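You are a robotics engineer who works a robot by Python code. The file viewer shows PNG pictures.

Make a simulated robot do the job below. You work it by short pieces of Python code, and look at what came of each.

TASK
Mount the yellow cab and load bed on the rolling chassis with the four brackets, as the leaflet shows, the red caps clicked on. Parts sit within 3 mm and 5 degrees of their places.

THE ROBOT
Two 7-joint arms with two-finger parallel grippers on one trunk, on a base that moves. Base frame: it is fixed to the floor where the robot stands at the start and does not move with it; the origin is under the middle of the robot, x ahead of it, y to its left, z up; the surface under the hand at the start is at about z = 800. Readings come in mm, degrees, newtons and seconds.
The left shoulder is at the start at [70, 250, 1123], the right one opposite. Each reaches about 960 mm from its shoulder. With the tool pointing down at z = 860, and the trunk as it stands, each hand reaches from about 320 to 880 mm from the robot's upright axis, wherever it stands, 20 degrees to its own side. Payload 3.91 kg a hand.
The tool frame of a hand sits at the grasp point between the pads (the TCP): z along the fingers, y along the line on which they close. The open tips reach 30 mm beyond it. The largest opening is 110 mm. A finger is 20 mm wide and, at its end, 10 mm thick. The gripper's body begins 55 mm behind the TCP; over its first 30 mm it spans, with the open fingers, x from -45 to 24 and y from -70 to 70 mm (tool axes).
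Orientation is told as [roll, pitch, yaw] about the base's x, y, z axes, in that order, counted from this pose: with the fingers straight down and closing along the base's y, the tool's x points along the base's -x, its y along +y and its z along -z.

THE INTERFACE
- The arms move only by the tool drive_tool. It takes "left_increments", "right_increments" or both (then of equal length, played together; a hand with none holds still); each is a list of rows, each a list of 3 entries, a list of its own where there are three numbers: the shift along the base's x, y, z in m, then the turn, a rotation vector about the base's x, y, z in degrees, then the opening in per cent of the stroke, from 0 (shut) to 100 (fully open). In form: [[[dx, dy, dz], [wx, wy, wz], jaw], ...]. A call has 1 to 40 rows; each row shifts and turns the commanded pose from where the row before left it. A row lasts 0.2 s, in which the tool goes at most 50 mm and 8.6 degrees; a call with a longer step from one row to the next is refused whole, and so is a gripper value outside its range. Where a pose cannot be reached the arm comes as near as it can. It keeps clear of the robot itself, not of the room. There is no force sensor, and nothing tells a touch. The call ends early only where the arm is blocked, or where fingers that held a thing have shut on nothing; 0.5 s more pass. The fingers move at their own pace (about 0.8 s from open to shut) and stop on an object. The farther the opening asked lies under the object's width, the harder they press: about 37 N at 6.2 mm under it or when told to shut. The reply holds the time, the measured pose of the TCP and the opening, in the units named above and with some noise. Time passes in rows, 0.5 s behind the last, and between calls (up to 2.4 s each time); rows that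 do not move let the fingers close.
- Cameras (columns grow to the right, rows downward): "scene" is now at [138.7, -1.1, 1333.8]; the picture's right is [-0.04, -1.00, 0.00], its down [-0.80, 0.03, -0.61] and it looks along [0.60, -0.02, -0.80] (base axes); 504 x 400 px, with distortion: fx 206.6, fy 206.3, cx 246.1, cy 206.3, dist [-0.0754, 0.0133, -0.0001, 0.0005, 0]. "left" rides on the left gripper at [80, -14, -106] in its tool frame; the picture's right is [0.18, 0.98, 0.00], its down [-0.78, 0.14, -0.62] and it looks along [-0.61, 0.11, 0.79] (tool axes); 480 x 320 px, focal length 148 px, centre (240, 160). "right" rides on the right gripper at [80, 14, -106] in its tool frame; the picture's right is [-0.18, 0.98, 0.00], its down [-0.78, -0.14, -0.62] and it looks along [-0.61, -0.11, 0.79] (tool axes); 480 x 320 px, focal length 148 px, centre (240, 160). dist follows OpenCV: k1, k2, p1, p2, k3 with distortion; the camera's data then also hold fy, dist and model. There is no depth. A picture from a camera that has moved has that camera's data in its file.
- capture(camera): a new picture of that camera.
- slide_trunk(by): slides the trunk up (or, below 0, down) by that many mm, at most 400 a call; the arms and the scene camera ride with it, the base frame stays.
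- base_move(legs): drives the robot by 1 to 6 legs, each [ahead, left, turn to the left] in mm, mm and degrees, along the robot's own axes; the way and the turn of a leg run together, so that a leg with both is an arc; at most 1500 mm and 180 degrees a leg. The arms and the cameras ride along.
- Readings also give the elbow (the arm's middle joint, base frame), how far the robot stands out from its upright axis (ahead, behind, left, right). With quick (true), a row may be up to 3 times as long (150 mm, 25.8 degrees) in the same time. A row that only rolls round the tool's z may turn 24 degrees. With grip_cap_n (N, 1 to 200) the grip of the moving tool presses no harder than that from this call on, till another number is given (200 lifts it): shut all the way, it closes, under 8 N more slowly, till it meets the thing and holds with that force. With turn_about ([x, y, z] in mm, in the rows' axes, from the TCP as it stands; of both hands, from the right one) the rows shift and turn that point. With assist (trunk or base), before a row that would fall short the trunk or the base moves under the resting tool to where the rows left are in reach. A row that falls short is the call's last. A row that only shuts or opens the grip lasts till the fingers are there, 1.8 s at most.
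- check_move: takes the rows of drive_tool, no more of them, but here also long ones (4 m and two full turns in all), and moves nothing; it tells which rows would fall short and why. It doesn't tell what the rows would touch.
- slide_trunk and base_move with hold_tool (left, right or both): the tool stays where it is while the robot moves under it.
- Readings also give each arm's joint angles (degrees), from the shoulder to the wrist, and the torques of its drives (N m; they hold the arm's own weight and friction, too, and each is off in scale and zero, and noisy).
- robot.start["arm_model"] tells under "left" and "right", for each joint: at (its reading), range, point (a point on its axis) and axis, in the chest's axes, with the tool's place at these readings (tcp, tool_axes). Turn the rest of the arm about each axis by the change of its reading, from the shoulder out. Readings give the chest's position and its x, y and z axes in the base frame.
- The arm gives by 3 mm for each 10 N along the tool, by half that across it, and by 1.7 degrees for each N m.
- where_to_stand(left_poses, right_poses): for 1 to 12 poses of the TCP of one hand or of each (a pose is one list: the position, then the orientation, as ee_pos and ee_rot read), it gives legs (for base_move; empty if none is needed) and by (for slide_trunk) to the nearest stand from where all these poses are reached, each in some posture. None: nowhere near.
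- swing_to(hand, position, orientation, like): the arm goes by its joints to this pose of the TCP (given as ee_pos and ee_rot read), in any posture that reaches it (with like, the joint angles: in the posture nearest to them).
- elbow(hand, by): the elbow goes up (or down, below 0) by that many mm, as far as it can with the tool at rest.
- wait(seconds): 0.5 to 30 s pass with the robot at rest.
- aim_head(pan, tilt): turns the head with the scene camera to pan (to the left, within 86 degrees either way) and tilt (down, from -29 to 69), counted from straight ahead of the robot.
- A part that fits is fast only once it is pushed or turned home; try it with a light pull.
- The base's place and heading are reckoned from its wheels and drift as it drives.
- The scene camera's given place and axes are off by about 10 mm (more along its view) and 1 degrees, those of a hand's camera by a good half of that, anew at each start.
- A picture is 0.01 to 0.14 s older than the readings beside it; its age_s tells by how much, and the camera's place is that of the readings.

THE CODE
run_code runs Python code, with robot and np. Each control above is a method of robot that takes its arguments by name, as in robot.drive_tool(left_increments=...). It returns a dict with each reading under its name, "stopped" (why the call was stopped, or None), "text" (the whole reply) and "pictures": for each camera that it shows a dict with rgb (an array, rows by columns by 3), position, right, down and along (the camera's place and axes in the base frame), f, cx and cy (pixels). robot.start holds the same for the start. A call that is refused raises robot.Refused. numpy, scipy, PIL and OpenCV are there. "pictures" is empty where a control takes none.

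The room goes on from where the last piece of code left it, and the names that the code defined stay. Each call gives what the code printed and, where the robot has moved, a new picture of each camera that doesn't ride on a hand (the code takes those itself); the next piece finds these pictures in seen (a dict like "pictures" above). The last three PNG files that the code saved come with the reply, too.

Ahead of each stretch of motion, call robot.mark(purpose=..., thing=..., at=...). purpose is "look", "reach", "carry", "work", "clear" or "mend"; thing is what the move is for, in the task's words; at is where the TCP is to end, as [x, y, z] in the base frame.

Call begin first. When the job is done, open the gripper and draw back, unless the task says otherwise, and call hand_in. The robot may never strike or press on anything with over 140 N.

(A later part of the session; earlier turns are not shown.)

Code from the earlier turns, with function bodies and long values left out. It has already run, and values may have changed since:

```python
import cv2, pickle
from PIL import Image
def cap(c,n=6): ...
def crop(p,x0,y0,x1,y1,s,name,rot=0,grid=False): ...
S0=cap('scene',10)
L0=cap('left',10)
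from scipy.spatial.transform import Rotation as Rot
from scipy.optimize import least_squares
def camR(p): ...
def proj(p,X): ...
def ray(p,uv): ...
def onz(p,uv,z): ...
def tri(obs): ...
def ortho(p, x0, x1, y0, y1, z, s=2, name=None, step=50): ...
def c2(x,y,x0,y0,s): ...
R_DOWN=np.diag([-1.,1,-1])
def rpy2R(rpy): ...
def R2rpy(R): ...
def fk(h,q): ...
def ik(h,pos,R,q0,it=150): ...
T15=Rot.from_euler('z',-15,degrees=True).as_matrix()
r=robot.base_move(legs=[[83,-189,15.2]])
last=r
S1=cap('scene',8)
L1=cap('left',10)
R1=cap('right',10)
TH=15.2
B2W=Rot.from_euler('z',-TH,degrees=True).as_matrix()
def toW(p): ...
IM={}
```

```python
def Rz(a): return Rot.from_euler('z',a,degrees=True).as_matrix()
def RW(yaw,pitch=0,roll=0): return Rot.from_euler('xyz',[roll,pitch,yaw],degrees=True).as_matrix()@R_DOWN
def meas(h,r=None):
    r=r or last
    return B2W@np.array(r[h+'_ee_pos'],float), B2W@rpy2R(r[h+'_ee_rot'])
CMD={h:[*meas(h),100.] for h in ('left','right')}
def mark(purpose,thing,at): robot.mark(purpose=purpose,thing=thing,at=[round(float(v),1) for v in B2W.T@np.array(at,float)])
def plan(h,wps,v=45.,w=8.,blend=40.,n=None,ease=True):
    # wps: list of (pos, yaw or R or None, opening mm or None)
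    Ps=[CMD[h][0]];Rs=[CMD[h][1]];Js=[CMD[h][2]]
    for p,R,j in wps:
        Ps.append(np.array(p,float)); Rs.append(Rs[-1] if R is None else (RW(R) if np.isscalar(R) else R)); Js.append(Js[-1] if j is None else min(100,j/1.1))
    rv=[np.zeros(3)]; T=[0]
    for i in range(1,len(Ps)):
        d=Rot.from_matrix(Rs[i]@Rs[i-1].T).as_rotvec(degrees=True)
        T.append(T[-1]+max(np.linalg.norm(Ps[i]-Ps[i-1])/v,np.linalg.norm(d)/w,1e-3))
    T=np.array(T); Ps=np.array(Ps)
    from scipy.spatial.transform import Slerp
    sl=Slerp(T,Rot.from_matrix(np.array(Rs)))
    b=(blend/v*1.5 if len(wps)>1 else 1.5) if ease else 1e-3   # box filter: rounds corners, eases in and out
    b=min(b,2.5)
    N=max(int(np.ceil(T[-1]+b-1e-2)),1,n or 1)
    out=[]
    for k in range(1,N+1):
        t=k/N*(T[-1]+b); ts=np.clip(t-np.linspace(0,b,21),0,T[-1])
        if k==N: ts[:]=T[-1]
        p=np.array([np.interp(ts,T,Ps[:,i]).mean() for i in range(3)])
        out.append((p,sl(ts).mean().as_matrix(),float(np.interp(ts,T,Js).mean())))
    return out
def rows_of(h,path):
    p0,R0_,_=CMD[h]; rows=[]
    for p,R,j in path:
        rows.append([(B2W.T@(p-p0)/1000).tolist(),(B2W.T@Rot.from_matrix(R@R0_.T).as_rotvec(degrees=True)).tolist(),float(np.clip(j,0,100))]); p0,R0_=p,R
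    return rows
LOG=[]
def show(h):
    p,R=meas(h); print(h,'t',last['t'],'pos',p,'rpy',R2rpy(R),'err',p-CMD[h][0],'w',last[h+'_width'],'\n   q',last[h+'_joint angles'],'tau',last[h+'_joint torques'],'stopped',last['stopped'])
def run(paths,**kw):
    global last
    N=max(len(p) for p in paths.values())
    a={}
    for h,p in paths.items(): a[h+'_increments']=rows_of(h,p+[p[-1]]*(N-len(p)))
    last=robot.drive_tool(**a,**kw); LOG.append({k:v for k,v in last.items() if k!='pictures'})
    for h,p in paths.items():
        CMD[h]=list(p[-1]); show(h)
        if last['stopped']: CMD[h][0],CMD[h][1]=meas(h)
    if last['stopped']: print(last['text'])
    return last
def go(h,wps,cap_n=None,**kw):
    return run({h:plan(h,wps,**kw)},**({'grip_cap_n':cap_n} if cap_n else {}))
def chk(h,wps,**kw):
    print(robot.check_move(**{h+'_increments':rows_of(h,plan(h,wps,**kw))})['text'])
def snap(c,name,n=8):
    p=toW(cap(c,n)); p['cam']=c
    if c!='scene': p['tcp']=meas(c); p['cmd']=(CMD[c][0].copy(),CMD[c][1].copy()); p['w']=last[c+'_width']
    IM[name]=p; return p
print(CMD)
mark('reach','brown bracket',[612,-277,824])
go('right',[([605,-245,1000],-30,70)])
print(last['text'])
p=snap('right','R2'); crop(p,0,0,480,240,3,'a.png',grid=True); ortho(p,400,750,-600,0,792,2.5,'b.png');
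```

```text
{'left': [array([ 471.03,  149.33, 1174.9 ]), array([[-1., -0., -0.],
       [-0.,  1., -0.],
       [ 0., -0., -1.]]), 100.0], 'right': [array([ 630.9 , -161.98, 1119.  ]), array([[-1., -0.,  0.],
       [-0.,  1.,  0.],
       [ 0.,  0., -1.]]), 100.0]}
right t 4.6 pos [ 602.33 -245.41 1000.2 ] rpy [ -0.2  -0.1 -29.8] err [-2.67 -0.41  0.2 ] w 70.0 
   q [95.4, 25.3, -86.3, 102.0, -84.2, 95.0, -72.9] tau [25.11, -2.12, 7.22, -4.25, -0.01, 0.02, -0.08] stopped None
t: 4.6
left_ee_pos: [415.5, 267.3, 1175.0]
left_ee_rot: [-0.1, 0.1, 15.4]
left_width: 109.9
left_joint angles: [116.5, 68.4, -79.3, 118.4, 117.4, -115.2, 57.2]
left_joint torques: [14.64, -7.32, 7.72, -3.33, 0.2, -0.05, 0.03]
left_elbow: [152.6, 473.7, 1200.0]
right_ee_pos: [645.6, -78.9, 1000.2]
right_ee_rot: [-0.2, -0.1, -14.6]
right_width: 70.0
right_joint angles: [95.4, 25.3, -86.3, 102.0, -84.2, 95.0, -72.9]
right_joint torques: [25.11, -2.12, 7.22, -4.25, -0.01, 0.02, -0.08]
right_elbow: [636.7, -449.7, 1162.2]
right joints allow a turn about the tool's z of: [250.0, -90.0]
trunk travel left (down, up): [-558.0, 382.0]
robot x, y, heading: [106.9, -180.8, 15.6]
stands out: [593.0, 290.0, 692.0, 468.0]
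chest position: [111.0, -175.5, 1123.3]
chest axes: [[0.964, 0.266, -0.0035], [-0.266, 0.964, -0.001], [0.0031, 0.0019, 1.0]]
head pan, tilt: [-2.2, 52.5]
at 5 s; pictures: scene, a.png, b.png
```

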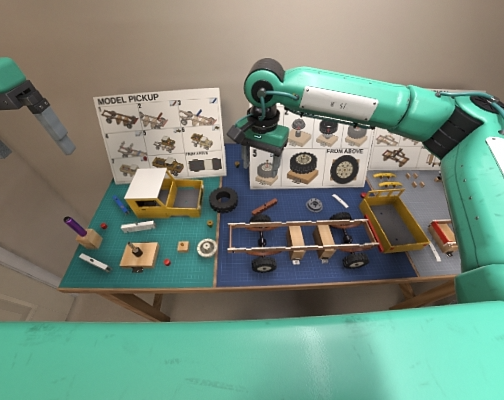

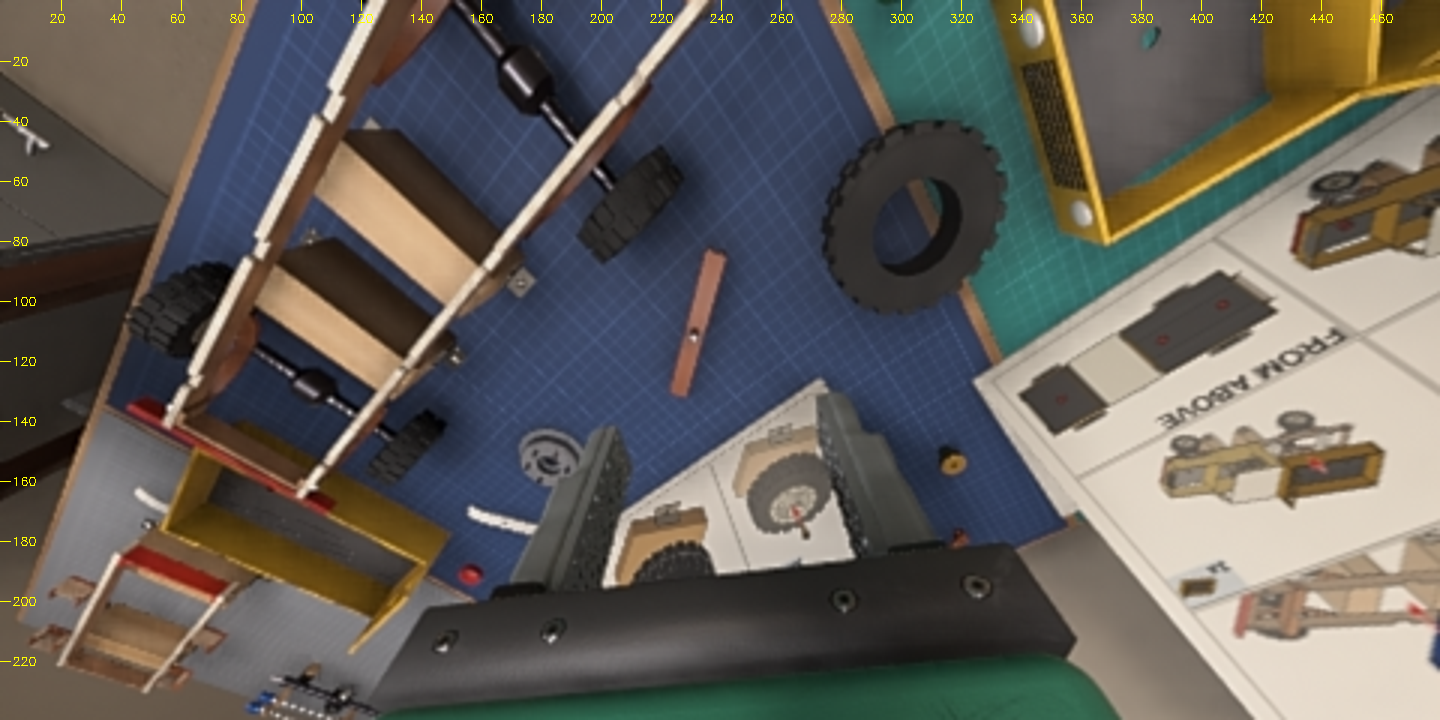

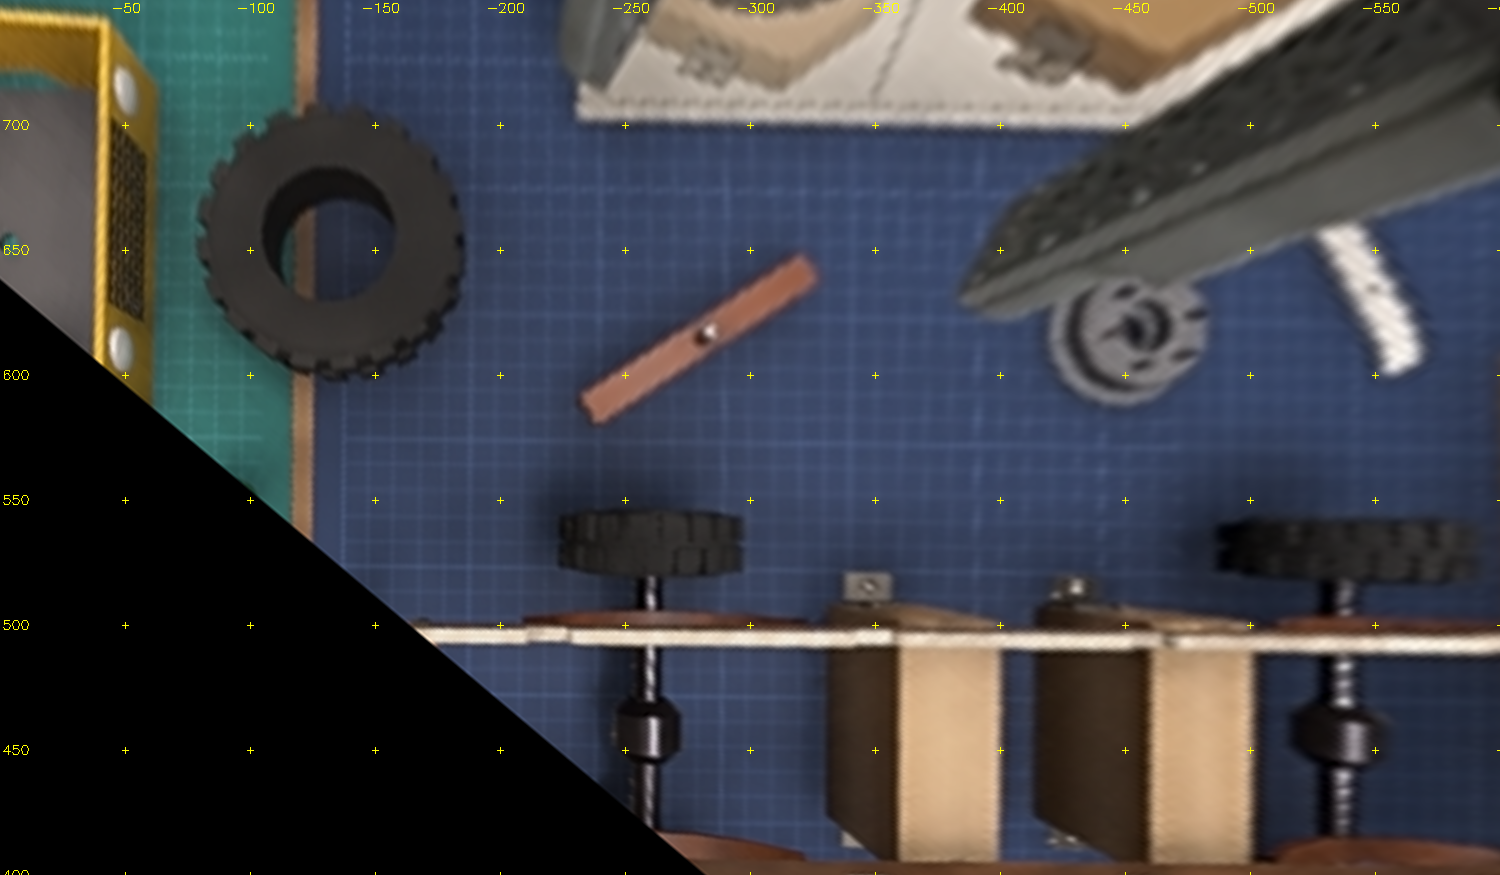

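```python
p=snap('scene','S2')
crop(p,88,84,232,188,10,'a.png')
crop(p,340,105,480,290,7,'b.png',grid=True)
crop(IM['R2'],320,30,480,240,6,'c.png',180)
```

```text
at 5 s; pictures: a.png, b.png, c.png
```

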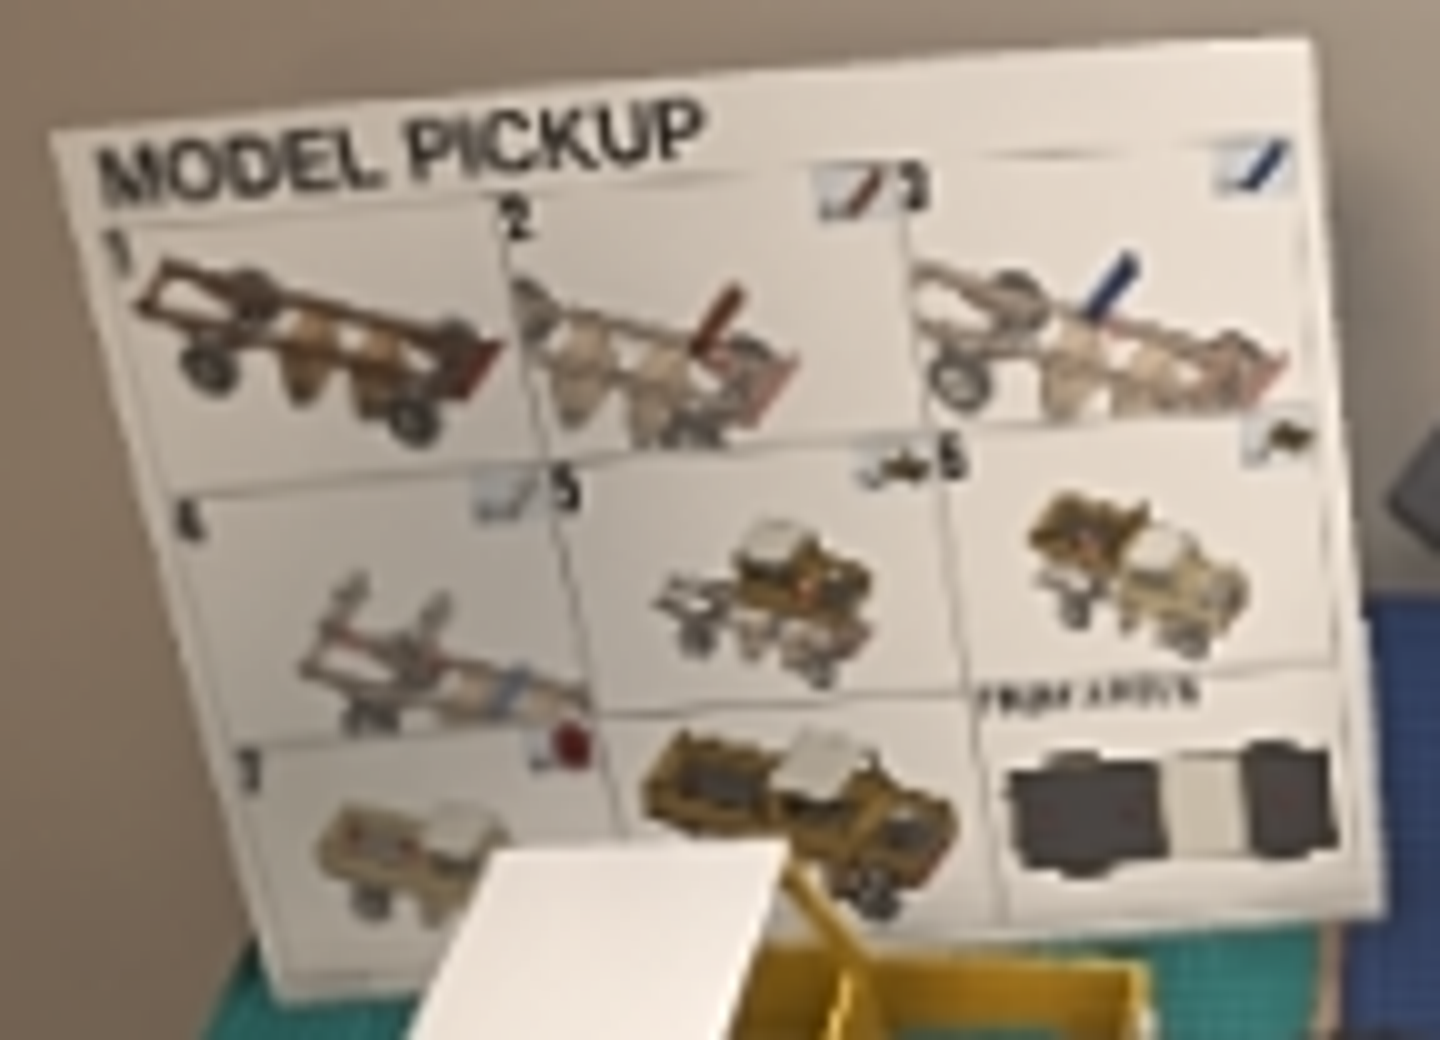

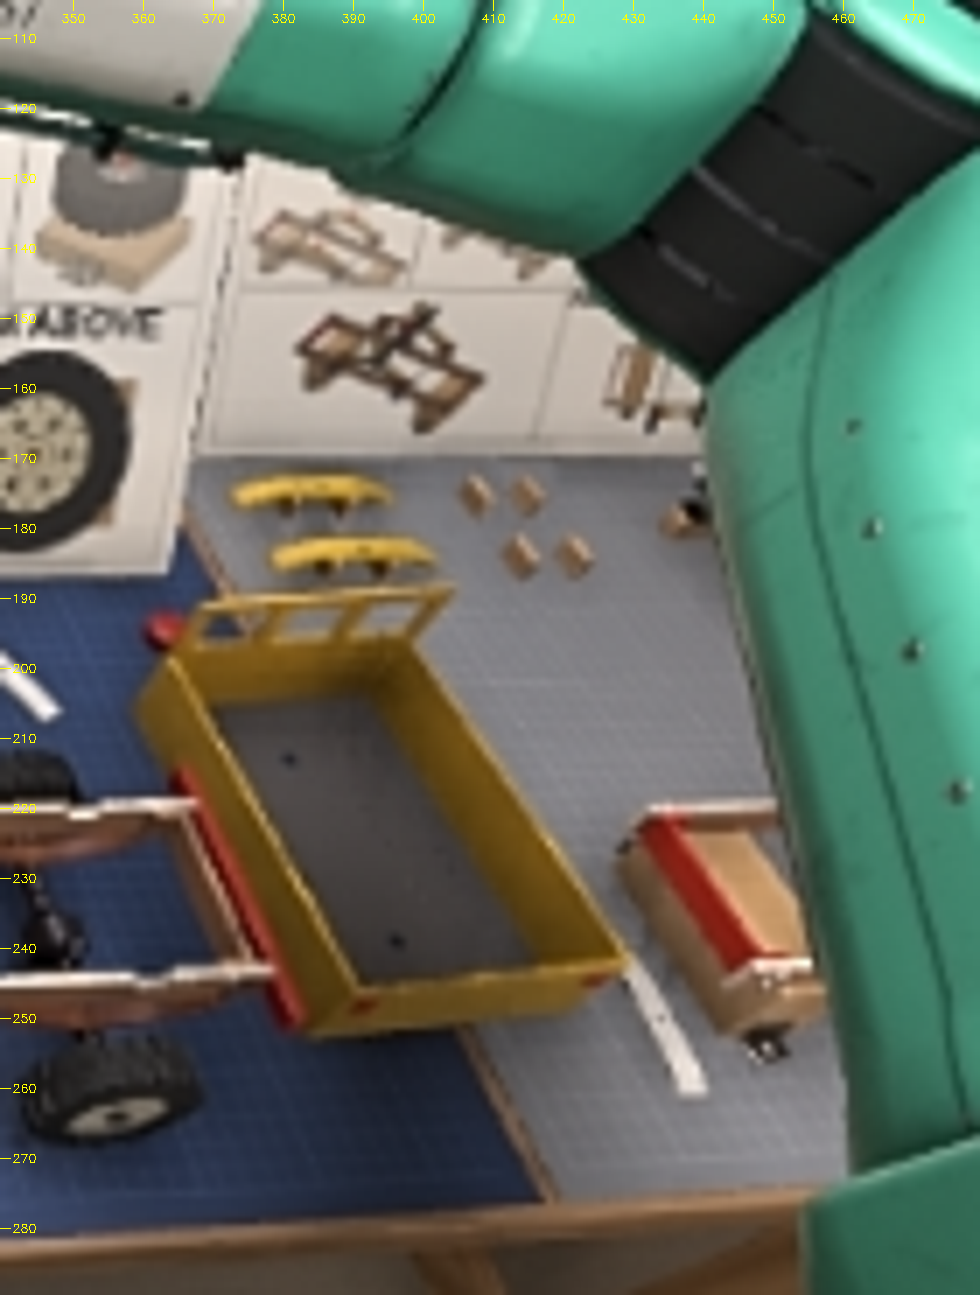

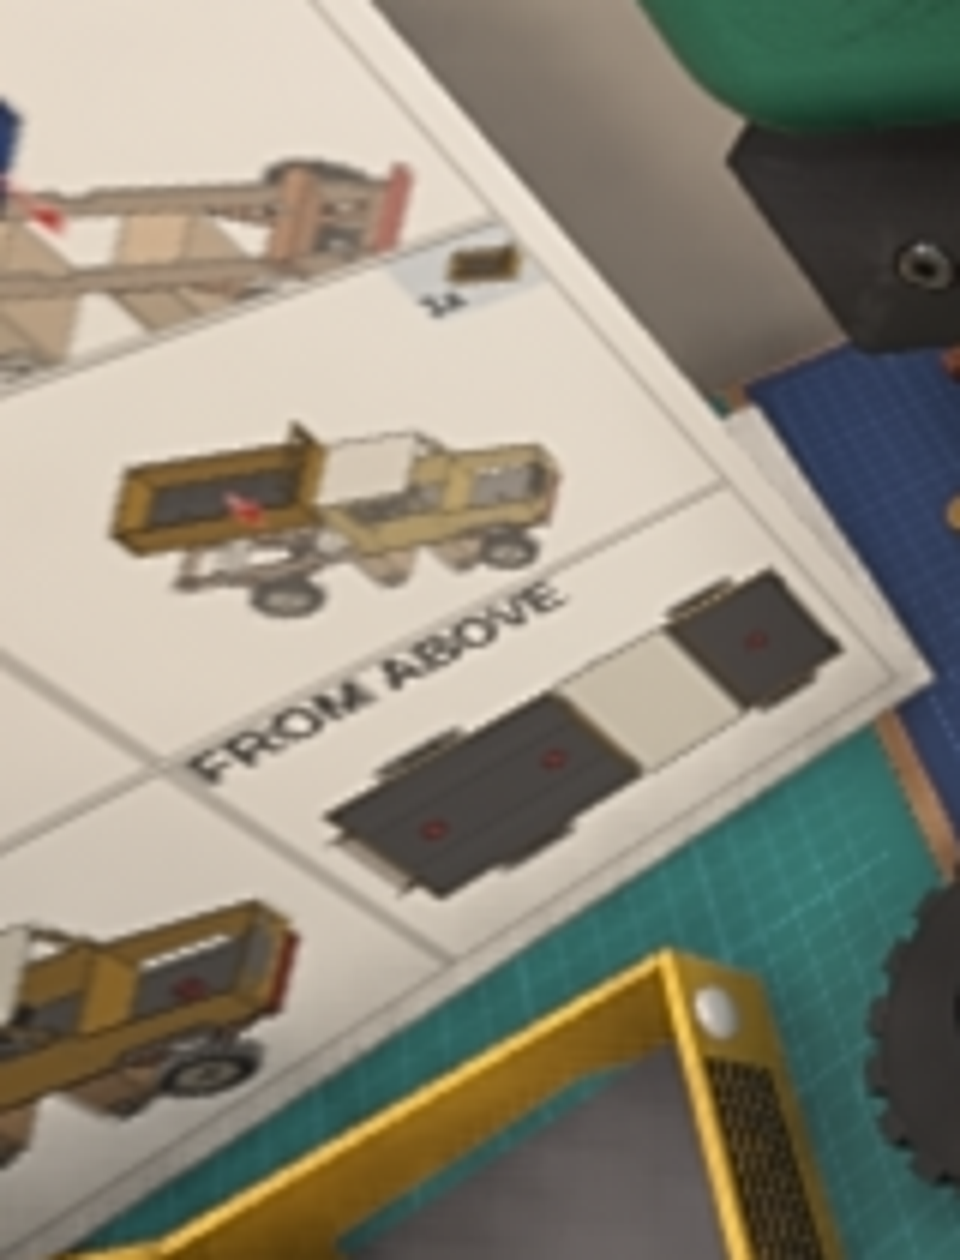

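```python
CMD['right'][0]=meas('right')[0]
go('right',[([613,-278,865],-57,36)])
p=snap('right','R3'); crop(p,0,0,480,240,3,'a.png',grid=True); ortho(p,500,750,-450,-100,792,4,'b.png');
print(last['chest position'],last['robot x, y, heading'])
for n in ('R2','R3'):
    p=IM[n]; t,R=p['tcp']; print(R.T@(p['position']-t), (camR(p)@R*1000).round(1))
```

```text
right t 6.1 pos [ 614.   -278.73  866.  ] rpy [ -0.4  -0.  -56.7] err [ 1.   -0.73  1.  ] w 36.0 
   q [84.7, 29.1, -93.0, 101.9, -95.7, 85.7, -49.9] tau [24.74, -0.52, 7.86, -1.58, -0.06, -0.16, 0.01] stopped None
[111.1, -175.6, 1123.3] [106.9, -180.8, 15.6]
[  78.57   14.76 -107.49] [[-179.9  983.7   -1.1]
 [-774.3 -142.3 -616.6]
 [-606.7 -110.   787.3]]
[  80.13   16.49 -106.22] [[-179.2  983.8   -0.8]
 [-775.3 -141.7 -615.5]
 [-605.7 -109.7  788.1]]
at 6 s; pictures: scene, a.png, b.png
```

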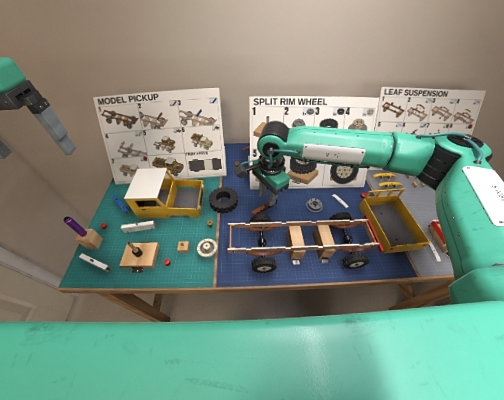

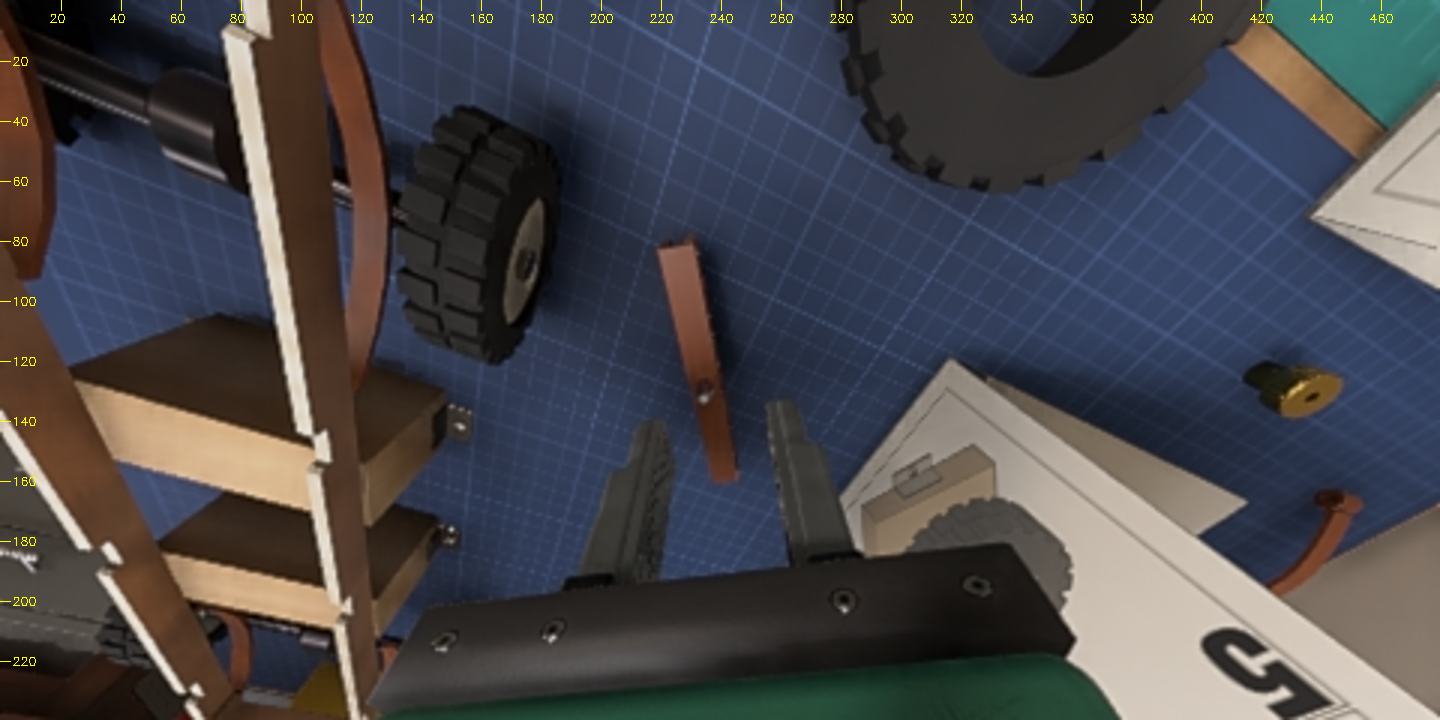

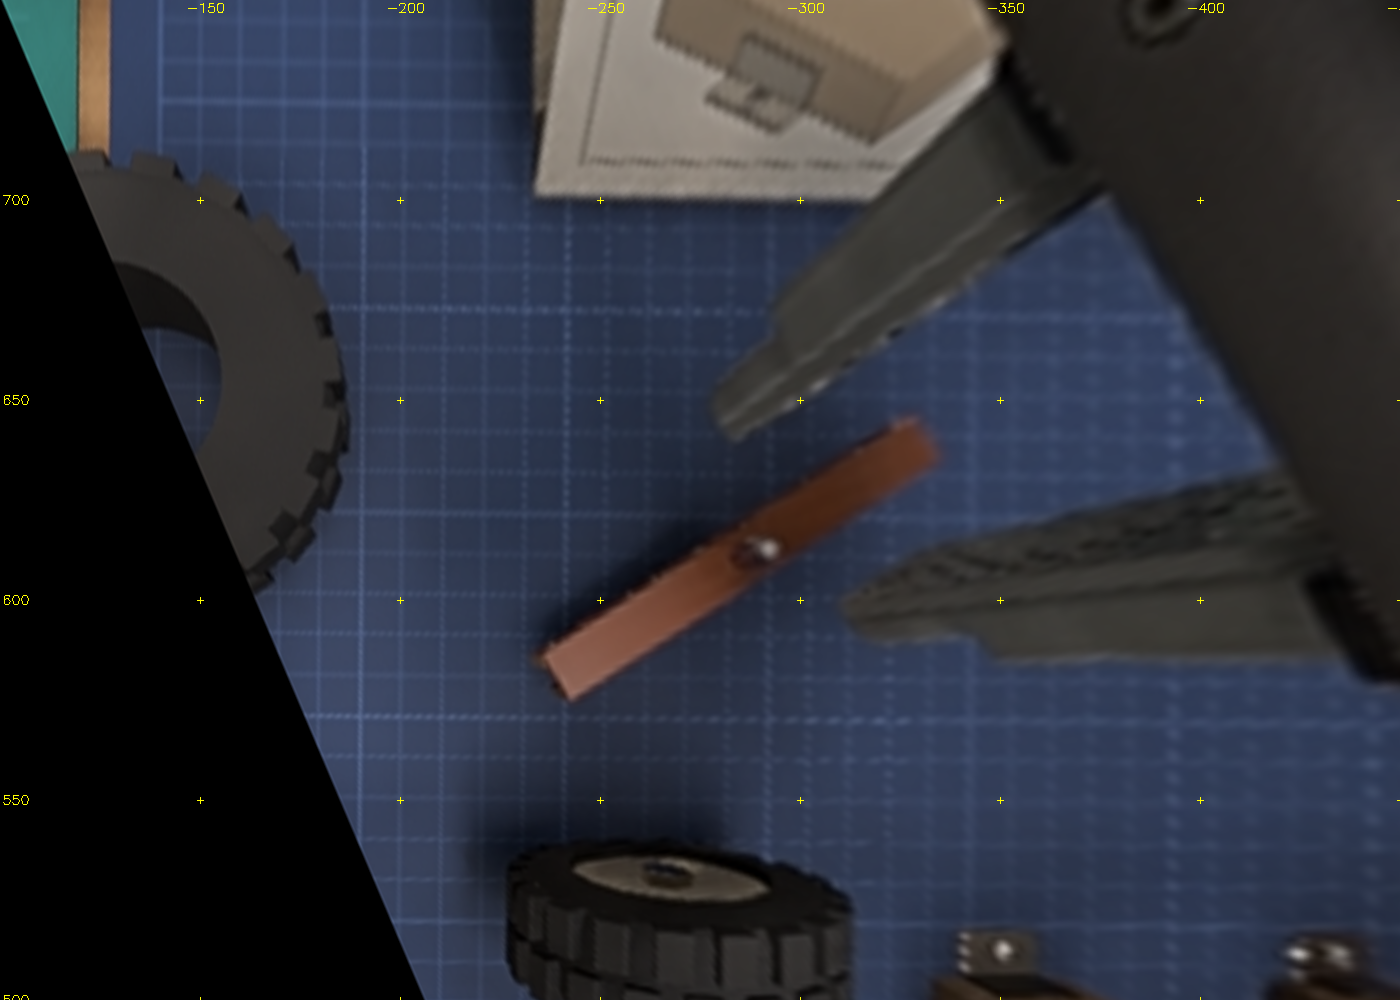

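```python
for i in range(3):
    r=robot.capture(camera='right'); p=toW(r['pictures']['right']); print(r['taken'],p['position'],p['along']*100,p['age_s'])
print(IM['R3']['position'],IM['R3']['along']*100)
print(last['pictures'].keys(), seen.keys())
for n,h,rr in (('R0','right',robot.start),('L0','left',robot.start)):
    p=IM[n]; t,R=meas(h,rr); print(R.T@(p['position']-t), (camR(p)@R*1000).round(1))
p=toW(robot.capture(camera='left')['pictures']['left']); t,R=meas('left'); print(R.T@(p['position']-t), (camR(p)@R*1000).round(1))
p=IM['R1']; t=B2W@np.array([651.3, 9.1, 1119.0]); R=B2W@rpy2R([0,0,15.4]);print(R.T@(p['position']-t), (camR(p)@R*1000).round(1))
```

```text
[ 584.4 -202.3  972.1] [ 23.62 -56.96 -78.74] 0.035
 [ 584.4 -202.3  972.1] [ 23.62 -56.96 -78.74] 0.035
 [ 584.4 -202.3  972.1] [ 23.62 -56.96 -78.74] 0.035
[ 584.4 -202.3  972.1] [ 23.62 -56.96 -78.74]
dict_keys([]) dict_keys(['scene'])
[  78.77   14.95 -105.33] [[-179.6  983.7   -0.5]
 [-776.8 -142.1 -613.5]
 [-603.6 -109.8  789.7]]
[  81.58  -15.6  -105.86] [[ 177.5  984.1    3.3]
 [-775.9  142.  -614.6]
 [-605.3  106.6  788.8]]
[  79.    -14.05 -106.24] [[ 178.3  984.     1.5]
 [-775.   141.3 -616. ]
 [-606.3  108.7  787.8]]
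[  79.34   15.84 -105.1 ] [[-177.6  984.1    3. ]
 [-777.4 -138.4 -613.5]
 [-603.4 -111.3  789.7]]
at 6 s; pictures: none, as the robot has not moved
```

```python
from scipy import ndimage as ndi
ZG=793.
GRID={'blue':np.array([373.,-137.]),'green':np.array([373.,-105.])}
def masks(p):
    rgb=cv2.GaussianBlur(p['rgb'],(0,0),0.7); hsv=cv2.cvtColor(rgb,cv2.COLOR_RGB2HSV).astype(float)
    H,S,V=hsv[...,0]*2,hsv[...,1]/255,hsv[...,2]
    b=(H>212)&(H<236)&(S>0.3)&(S<0.58)&(V>35); g=(H>155)&(H<190)&(S>0.3)&(V>35)
    return {'blue':ndi.binary_erosion(b,iterations=3),'green':ndi.binary_erosion(g,iterations=3)}
def setpose(p,pos,R):
    q=dict(p); q['position']=np.array(pos); q['right'],q['down'],q['along']=R; return q
def pert(p,x): return setpose(p,p['position']+x[:3],camR(p)@Rot.from_rotvec(x[3:6],degrees=True).as_matrix().T)
def backp(p,uv,z):
    d=np.c_[(uv[:,0]-p['cx'])/p['f'],(uv[:,1]-p['cy'])/p['f'],np.ones(len(uv))]@camR(p)
    return p['position']+d*((z-p['position'][2])/d[:,2:3])
def gridobs(p,mats=('blue','green'),cell=16):
    g=np.log(p['rgb'].astype(float).sum(2)+30); out=[]
    for mi,(m,M) in enumerate(masks(p).items()):
        if m not in mats or M.sum()<50: continue
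        Mf=M.astype(float); hp=(g-ndi.gaussian_filter(g*Mf,2.0)/(ndi.gaussian_filter(Mf,2.0)+1e-9))
        yy,xx=np.nonzero(M); uv=np.c_[xx,yy].astype(float); h=np.clip(hp[yy,xx],-.15,.15)
        X=backp(p,uv,ZG); Xa=backp(p,uv+[1,0],ZG)-X; Xb=backp(p,uv+[0,1],ZG)-X
        cid=(yy//cell)*100+xx//cell
        for c in np.unique(cid):
            s=cid==c
            if s.sum()<cell*cell*0.4: continue
            for ax in (0,1):
                fp=np.hypot(Xa[s,ax],Xb[s,ax]).mean()
                if fp>3.6: continue
                ph=2*np.pi*(X[s,ax]-GRID[m][ax])/10
                A=np.c_[np.cos(ph),np.sin(ph),np.ones(len(ph))]; co=np.linalg.lstsq(A,h[s],rcond=None)[0]
                amp=np.hypot(co[0],co[1]); q=amp/(h[s].std()+1e-6)
                if q<0.35: continue
                d=np.arctan2(co[1],co[0])/2/np.pi*10
                cu=uv[s].mean(0); Xc=backp(p,cu[None],ZG)[0]
                out.append([cu[0],cu[1],ax,Xc[ax]-d,q/max(fp,1.2),mi,d,Xc[0],Xc[1]])
    return np.array(out)
def gridfit(p,mats=('blue','green'),verbose=True,radii=(70,110,160,220,300,500,500),centre=None):
    q=dict(p)
    for rad in radii:
        o=gridobs(q,mats)
        c=centre if centre is not None else np.median(o[np.argsort(-o[:,4])[:60],7:9],0)
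        o=o[np.hypot(*(o[:,7:9]-c).T)<rad]
        def res(x):
            X=backp(pert(q,x),o[:,:2],ZG); return np.r_[(X[np.arange(len(o)),o[:,2].astype(int)]-o[:,3])*o[:,4]/0.1,x[:3]/5,x[3:]/0.5]
        s=least_squares(res,np.zeros(6),loss='soft_l1'); q=pert(q,s.x)
    o=gridobs(q,mats); q['gres']=np.median(np.abs(o[:,6]))
    if verbose: print('gridfit n',len(o),'med',round(q['gres'],3),'dpos',q['position']-p['position'],'drot',Rot.from_matrix(camR(q).T@camR(p)).as_rotvec(degrees=True))
    return q
G={}
for n in ('R0','R1','R2','R3'):
    for c in ((240,160),(239.5,159.5)):
        p=dict(IM[n]); p['cx'],p['cy']=c
        G[n]=gridfit(p,('blue',),centre=(560,-220))
    o=gridobs(G[n],('green',))
    if len(o): print(n,'green offs',[np.median(o[o[:,2]==a,6]) for a in (0,1)])
a=np.vstack([ortho(G[n],500,740,-450,-50,ZG,2,None) for n in ('R1','R2')]);b=np.vstack([ortho(G[n],500,740,-450,-50,ZG,2,None) for n in ('R0','R3')]); Image.fromarray(np.hstack([a,b])).save('a.png')
```

```text
gridfit n 71 med 0.176 dpos [-0.26 -4.05 -1.29] drot [-0.07 -0.27  0.19]
gridfit n 71 med 0.187 dpos [-1.02 -4.37 -3.09] drot [-0.16 -0.19  0.15]
R0 green offs [np.float64(0.03845340477994352), np.float64(-1.8726930258349803)]
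gridfit n 92 med 0.179 dpos [-0.52 -1.01 -1.43] drot [-0.04 -0.16  0.34]
gridfit n 92 med 0.173 dpos [-2.19 -1.49 -2.93] drot [-0.13 -0.24  0.32]
R1 green offs [np.float64(0.46860814189508626), np.float64(-1.9994101853318933)]
gridfit n 146 med 0.148 dpos [-0.15  2.22 -3.18] drot [-0.21  0.02  0.51]
gridfit n 146 med 0.116 dpos [-1.07  2.03 -4.06] drot [-0.23  0.06  0.48]
R2 green offs [np.float64(0.07785310486722216), np.float64(-1.4851903134059266)]
gridfit n 224 med 0.182 dpos [ 1.81  4.42 -2.93] drot [-0.37 -0.04  0.43]
gridfit n 224 med 0.168 dpos [ 1.25  4.34 -3.15] drot [-0.27  0.02  0.41]
R3 green offs [np.float64(0.35423670022549403), np.float64(3.368101067552067)]
at 6 s; pictures: a.png
```

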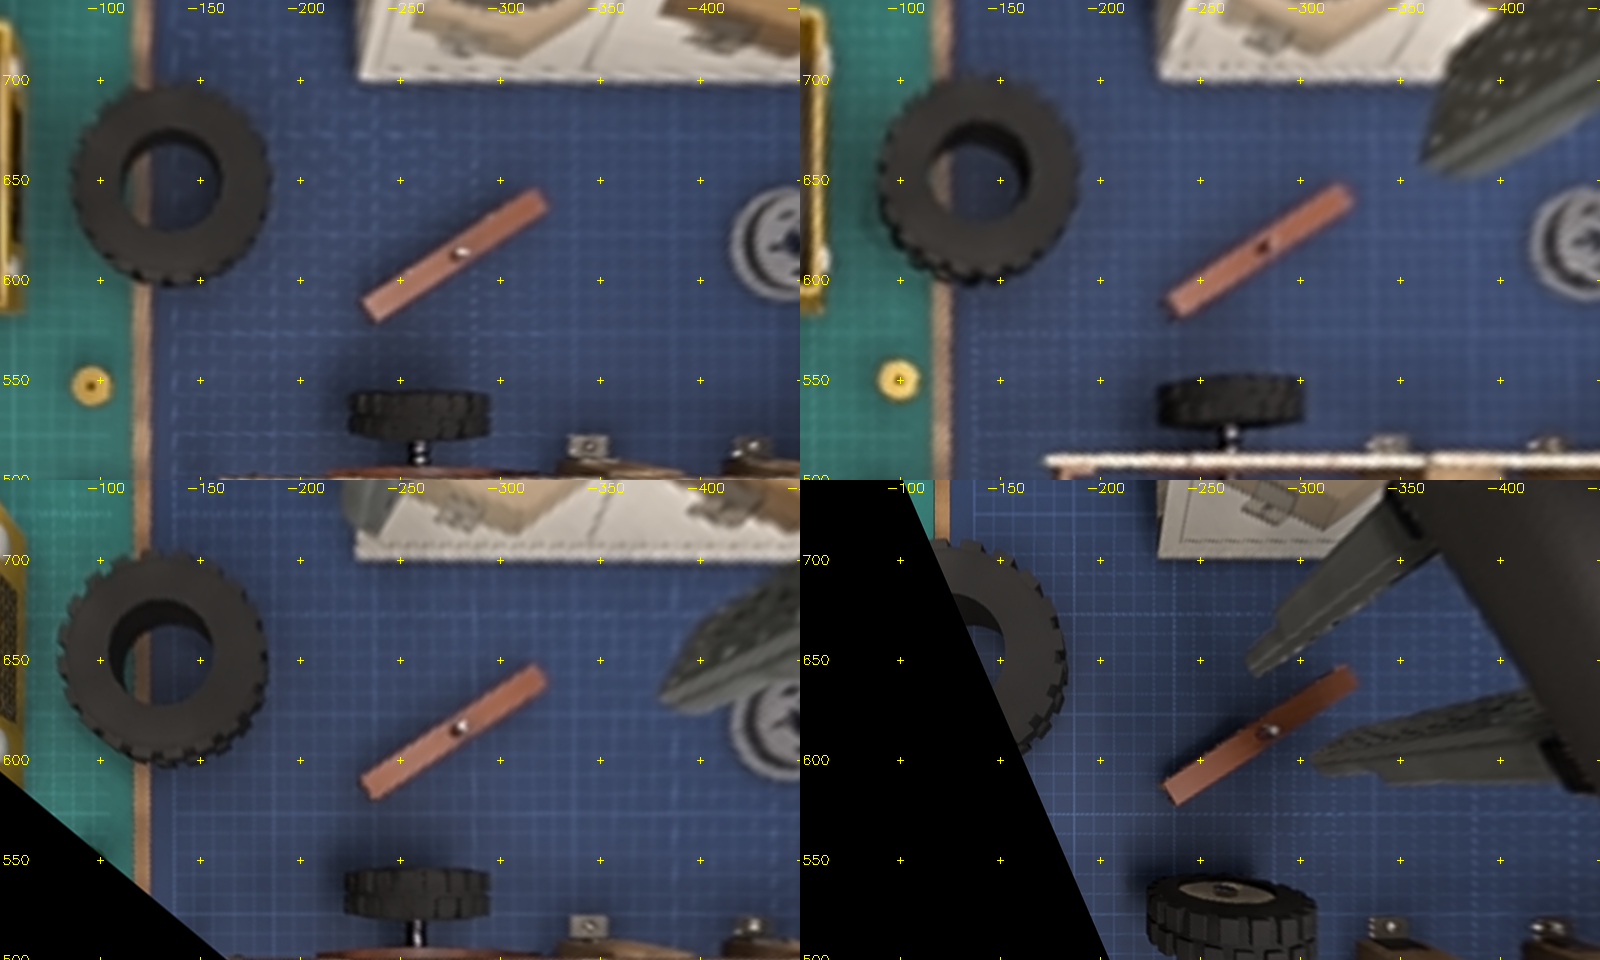

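```python
IM['R0']['tcp']=meas('right',robot.start); IM['R1']['tcp']=(B2W@np.array([651.3, 9.1, 1119.0]),B2W@rpy2R([0,0,15.4])); IM['R1']['w']=110.1
IM['L1']['tcp']=(B2W@np.array([415.4, 267.6, 1174.9]),B2W@rpy2R([-0.1,0.1,15.4])); IM['L1']['w']=109.9
for n in ('R1','R2','R3'):
    G[n]['tcp']=IM[n]['tcp'];G[n]['w']=IM[n]['w']; t,R=IM[n]['tcp']; print(n,R.T@(G[n]['position']-t),(camR(G[n])@R*1000).round(1).ravel())
HE={'right':[np.array([80.,14,-106]),camR(dict(right=[-179.3,983.8,0],down=[-775.8,-141.4,-614.9],along=[-604.9,-110.2,788.6]))],
    'left':[np.array([80.,-14,-106]),camR(dict(right=[179.3,983.8,0],down=[-775.8,141.4,-614.9],along=[-604.9,110.2,788.6]))]}
HE0={k:[v[0].copy(),v[1].copy()] for k,v in HE.items()}
def toolcam(p,h):
    q=setpose(p,*HE[h]); q['cx'],q['cy']=239.5,159.5; return q
def view(p,x0,y0,x1,y1,s,name=None,lines=(),pts=(),gain=1.,gamma=1.):
    rgb=(np.clip(p['rgb']/255.*gain,0,1)**gamma*255).astype(np.uint8)
    a=np.array(Image.fromarray(rgb[y0:y1,x0:x1]).resize(((x1-x0)*s,(y1-y0)*s),Image.BICUBIC))
    f=lambda X:((proj(p,X)-[x0,y0]+.5)*s-.5)
    for L in lines:
        cv2.polylines(a,[np.round(np.clip(f(np.array(L,float)),-3e4,3e4)*16).astype(np.int32)],False,(0,255,0),1,cv2.LINE_AA,4)
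    for X in pts: cv2.drawMarker(a,tuple(np.round(f(np.array(X,float))).astype(int).tolist()),(255,0,255),cv2.MARKER_CROSS,9,1)
    st=10 if s>=6 else 20
    for x in range((x0//st+1)*st,x1,st):
        X=int((x-x0+.5)*s); cv2.line(a,(X,0),(X,10),(255,255,0),1); cv2.putText(a,str(x),(X-12,22),0,0.4,(255,255,0),1)
    for y in range((y0//st+1)*st,y1,st):
        Y=int((y-y0+.5)*s); cv2.line(a,(0,Y),(10,Y),(255,255,0),1); cv2.putText(a,str(y),(12,Y+4),0,0.4,(255,255,0),1)
    if name: Image.fromarray(a).save(name)
    return a
def fingers(w):
    L=[]
    for s in (-1,1):
        L.append([[10,s*w/2,-30],[10,s*w/2,30],[-10,s*w/2,30],[-10,s*w/2,-30]]); L.append([[10,s*w/2,30],[10,s*(w/2+10),30],[10,s*(w/2+10),0]])
    return L
Image.fromarray(np.vstack([view(toolcam(IM[n],'right'),150,120,330,175,8,lines=fingers(IM[n]['w']),gamma=0.7) for n in ('R1','R2','R3')])).save('a.png')
view(G['R3'],190,70,290,200,10,'b.png',gamma=0.7);
```

```text
R1 [  81.54   14.36 -102.17] [-172.1  985.1    4.6 -775.6 -132.6 -617.1 -607.3 -109.8  786.9]
R2 [  80.51   16.   -103.44] [-171.6  985.2    2.6 -774.8 -133.4 -617.9 -608.4 -108.   786.2]
R3 [  83.07   19.94 -103.09] [-172.2  985.1    1.3 -773.9 -134.4 -618.9 -609.5 -107.6  785.5]
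at 6 s; pictures: a.png, b.png
```

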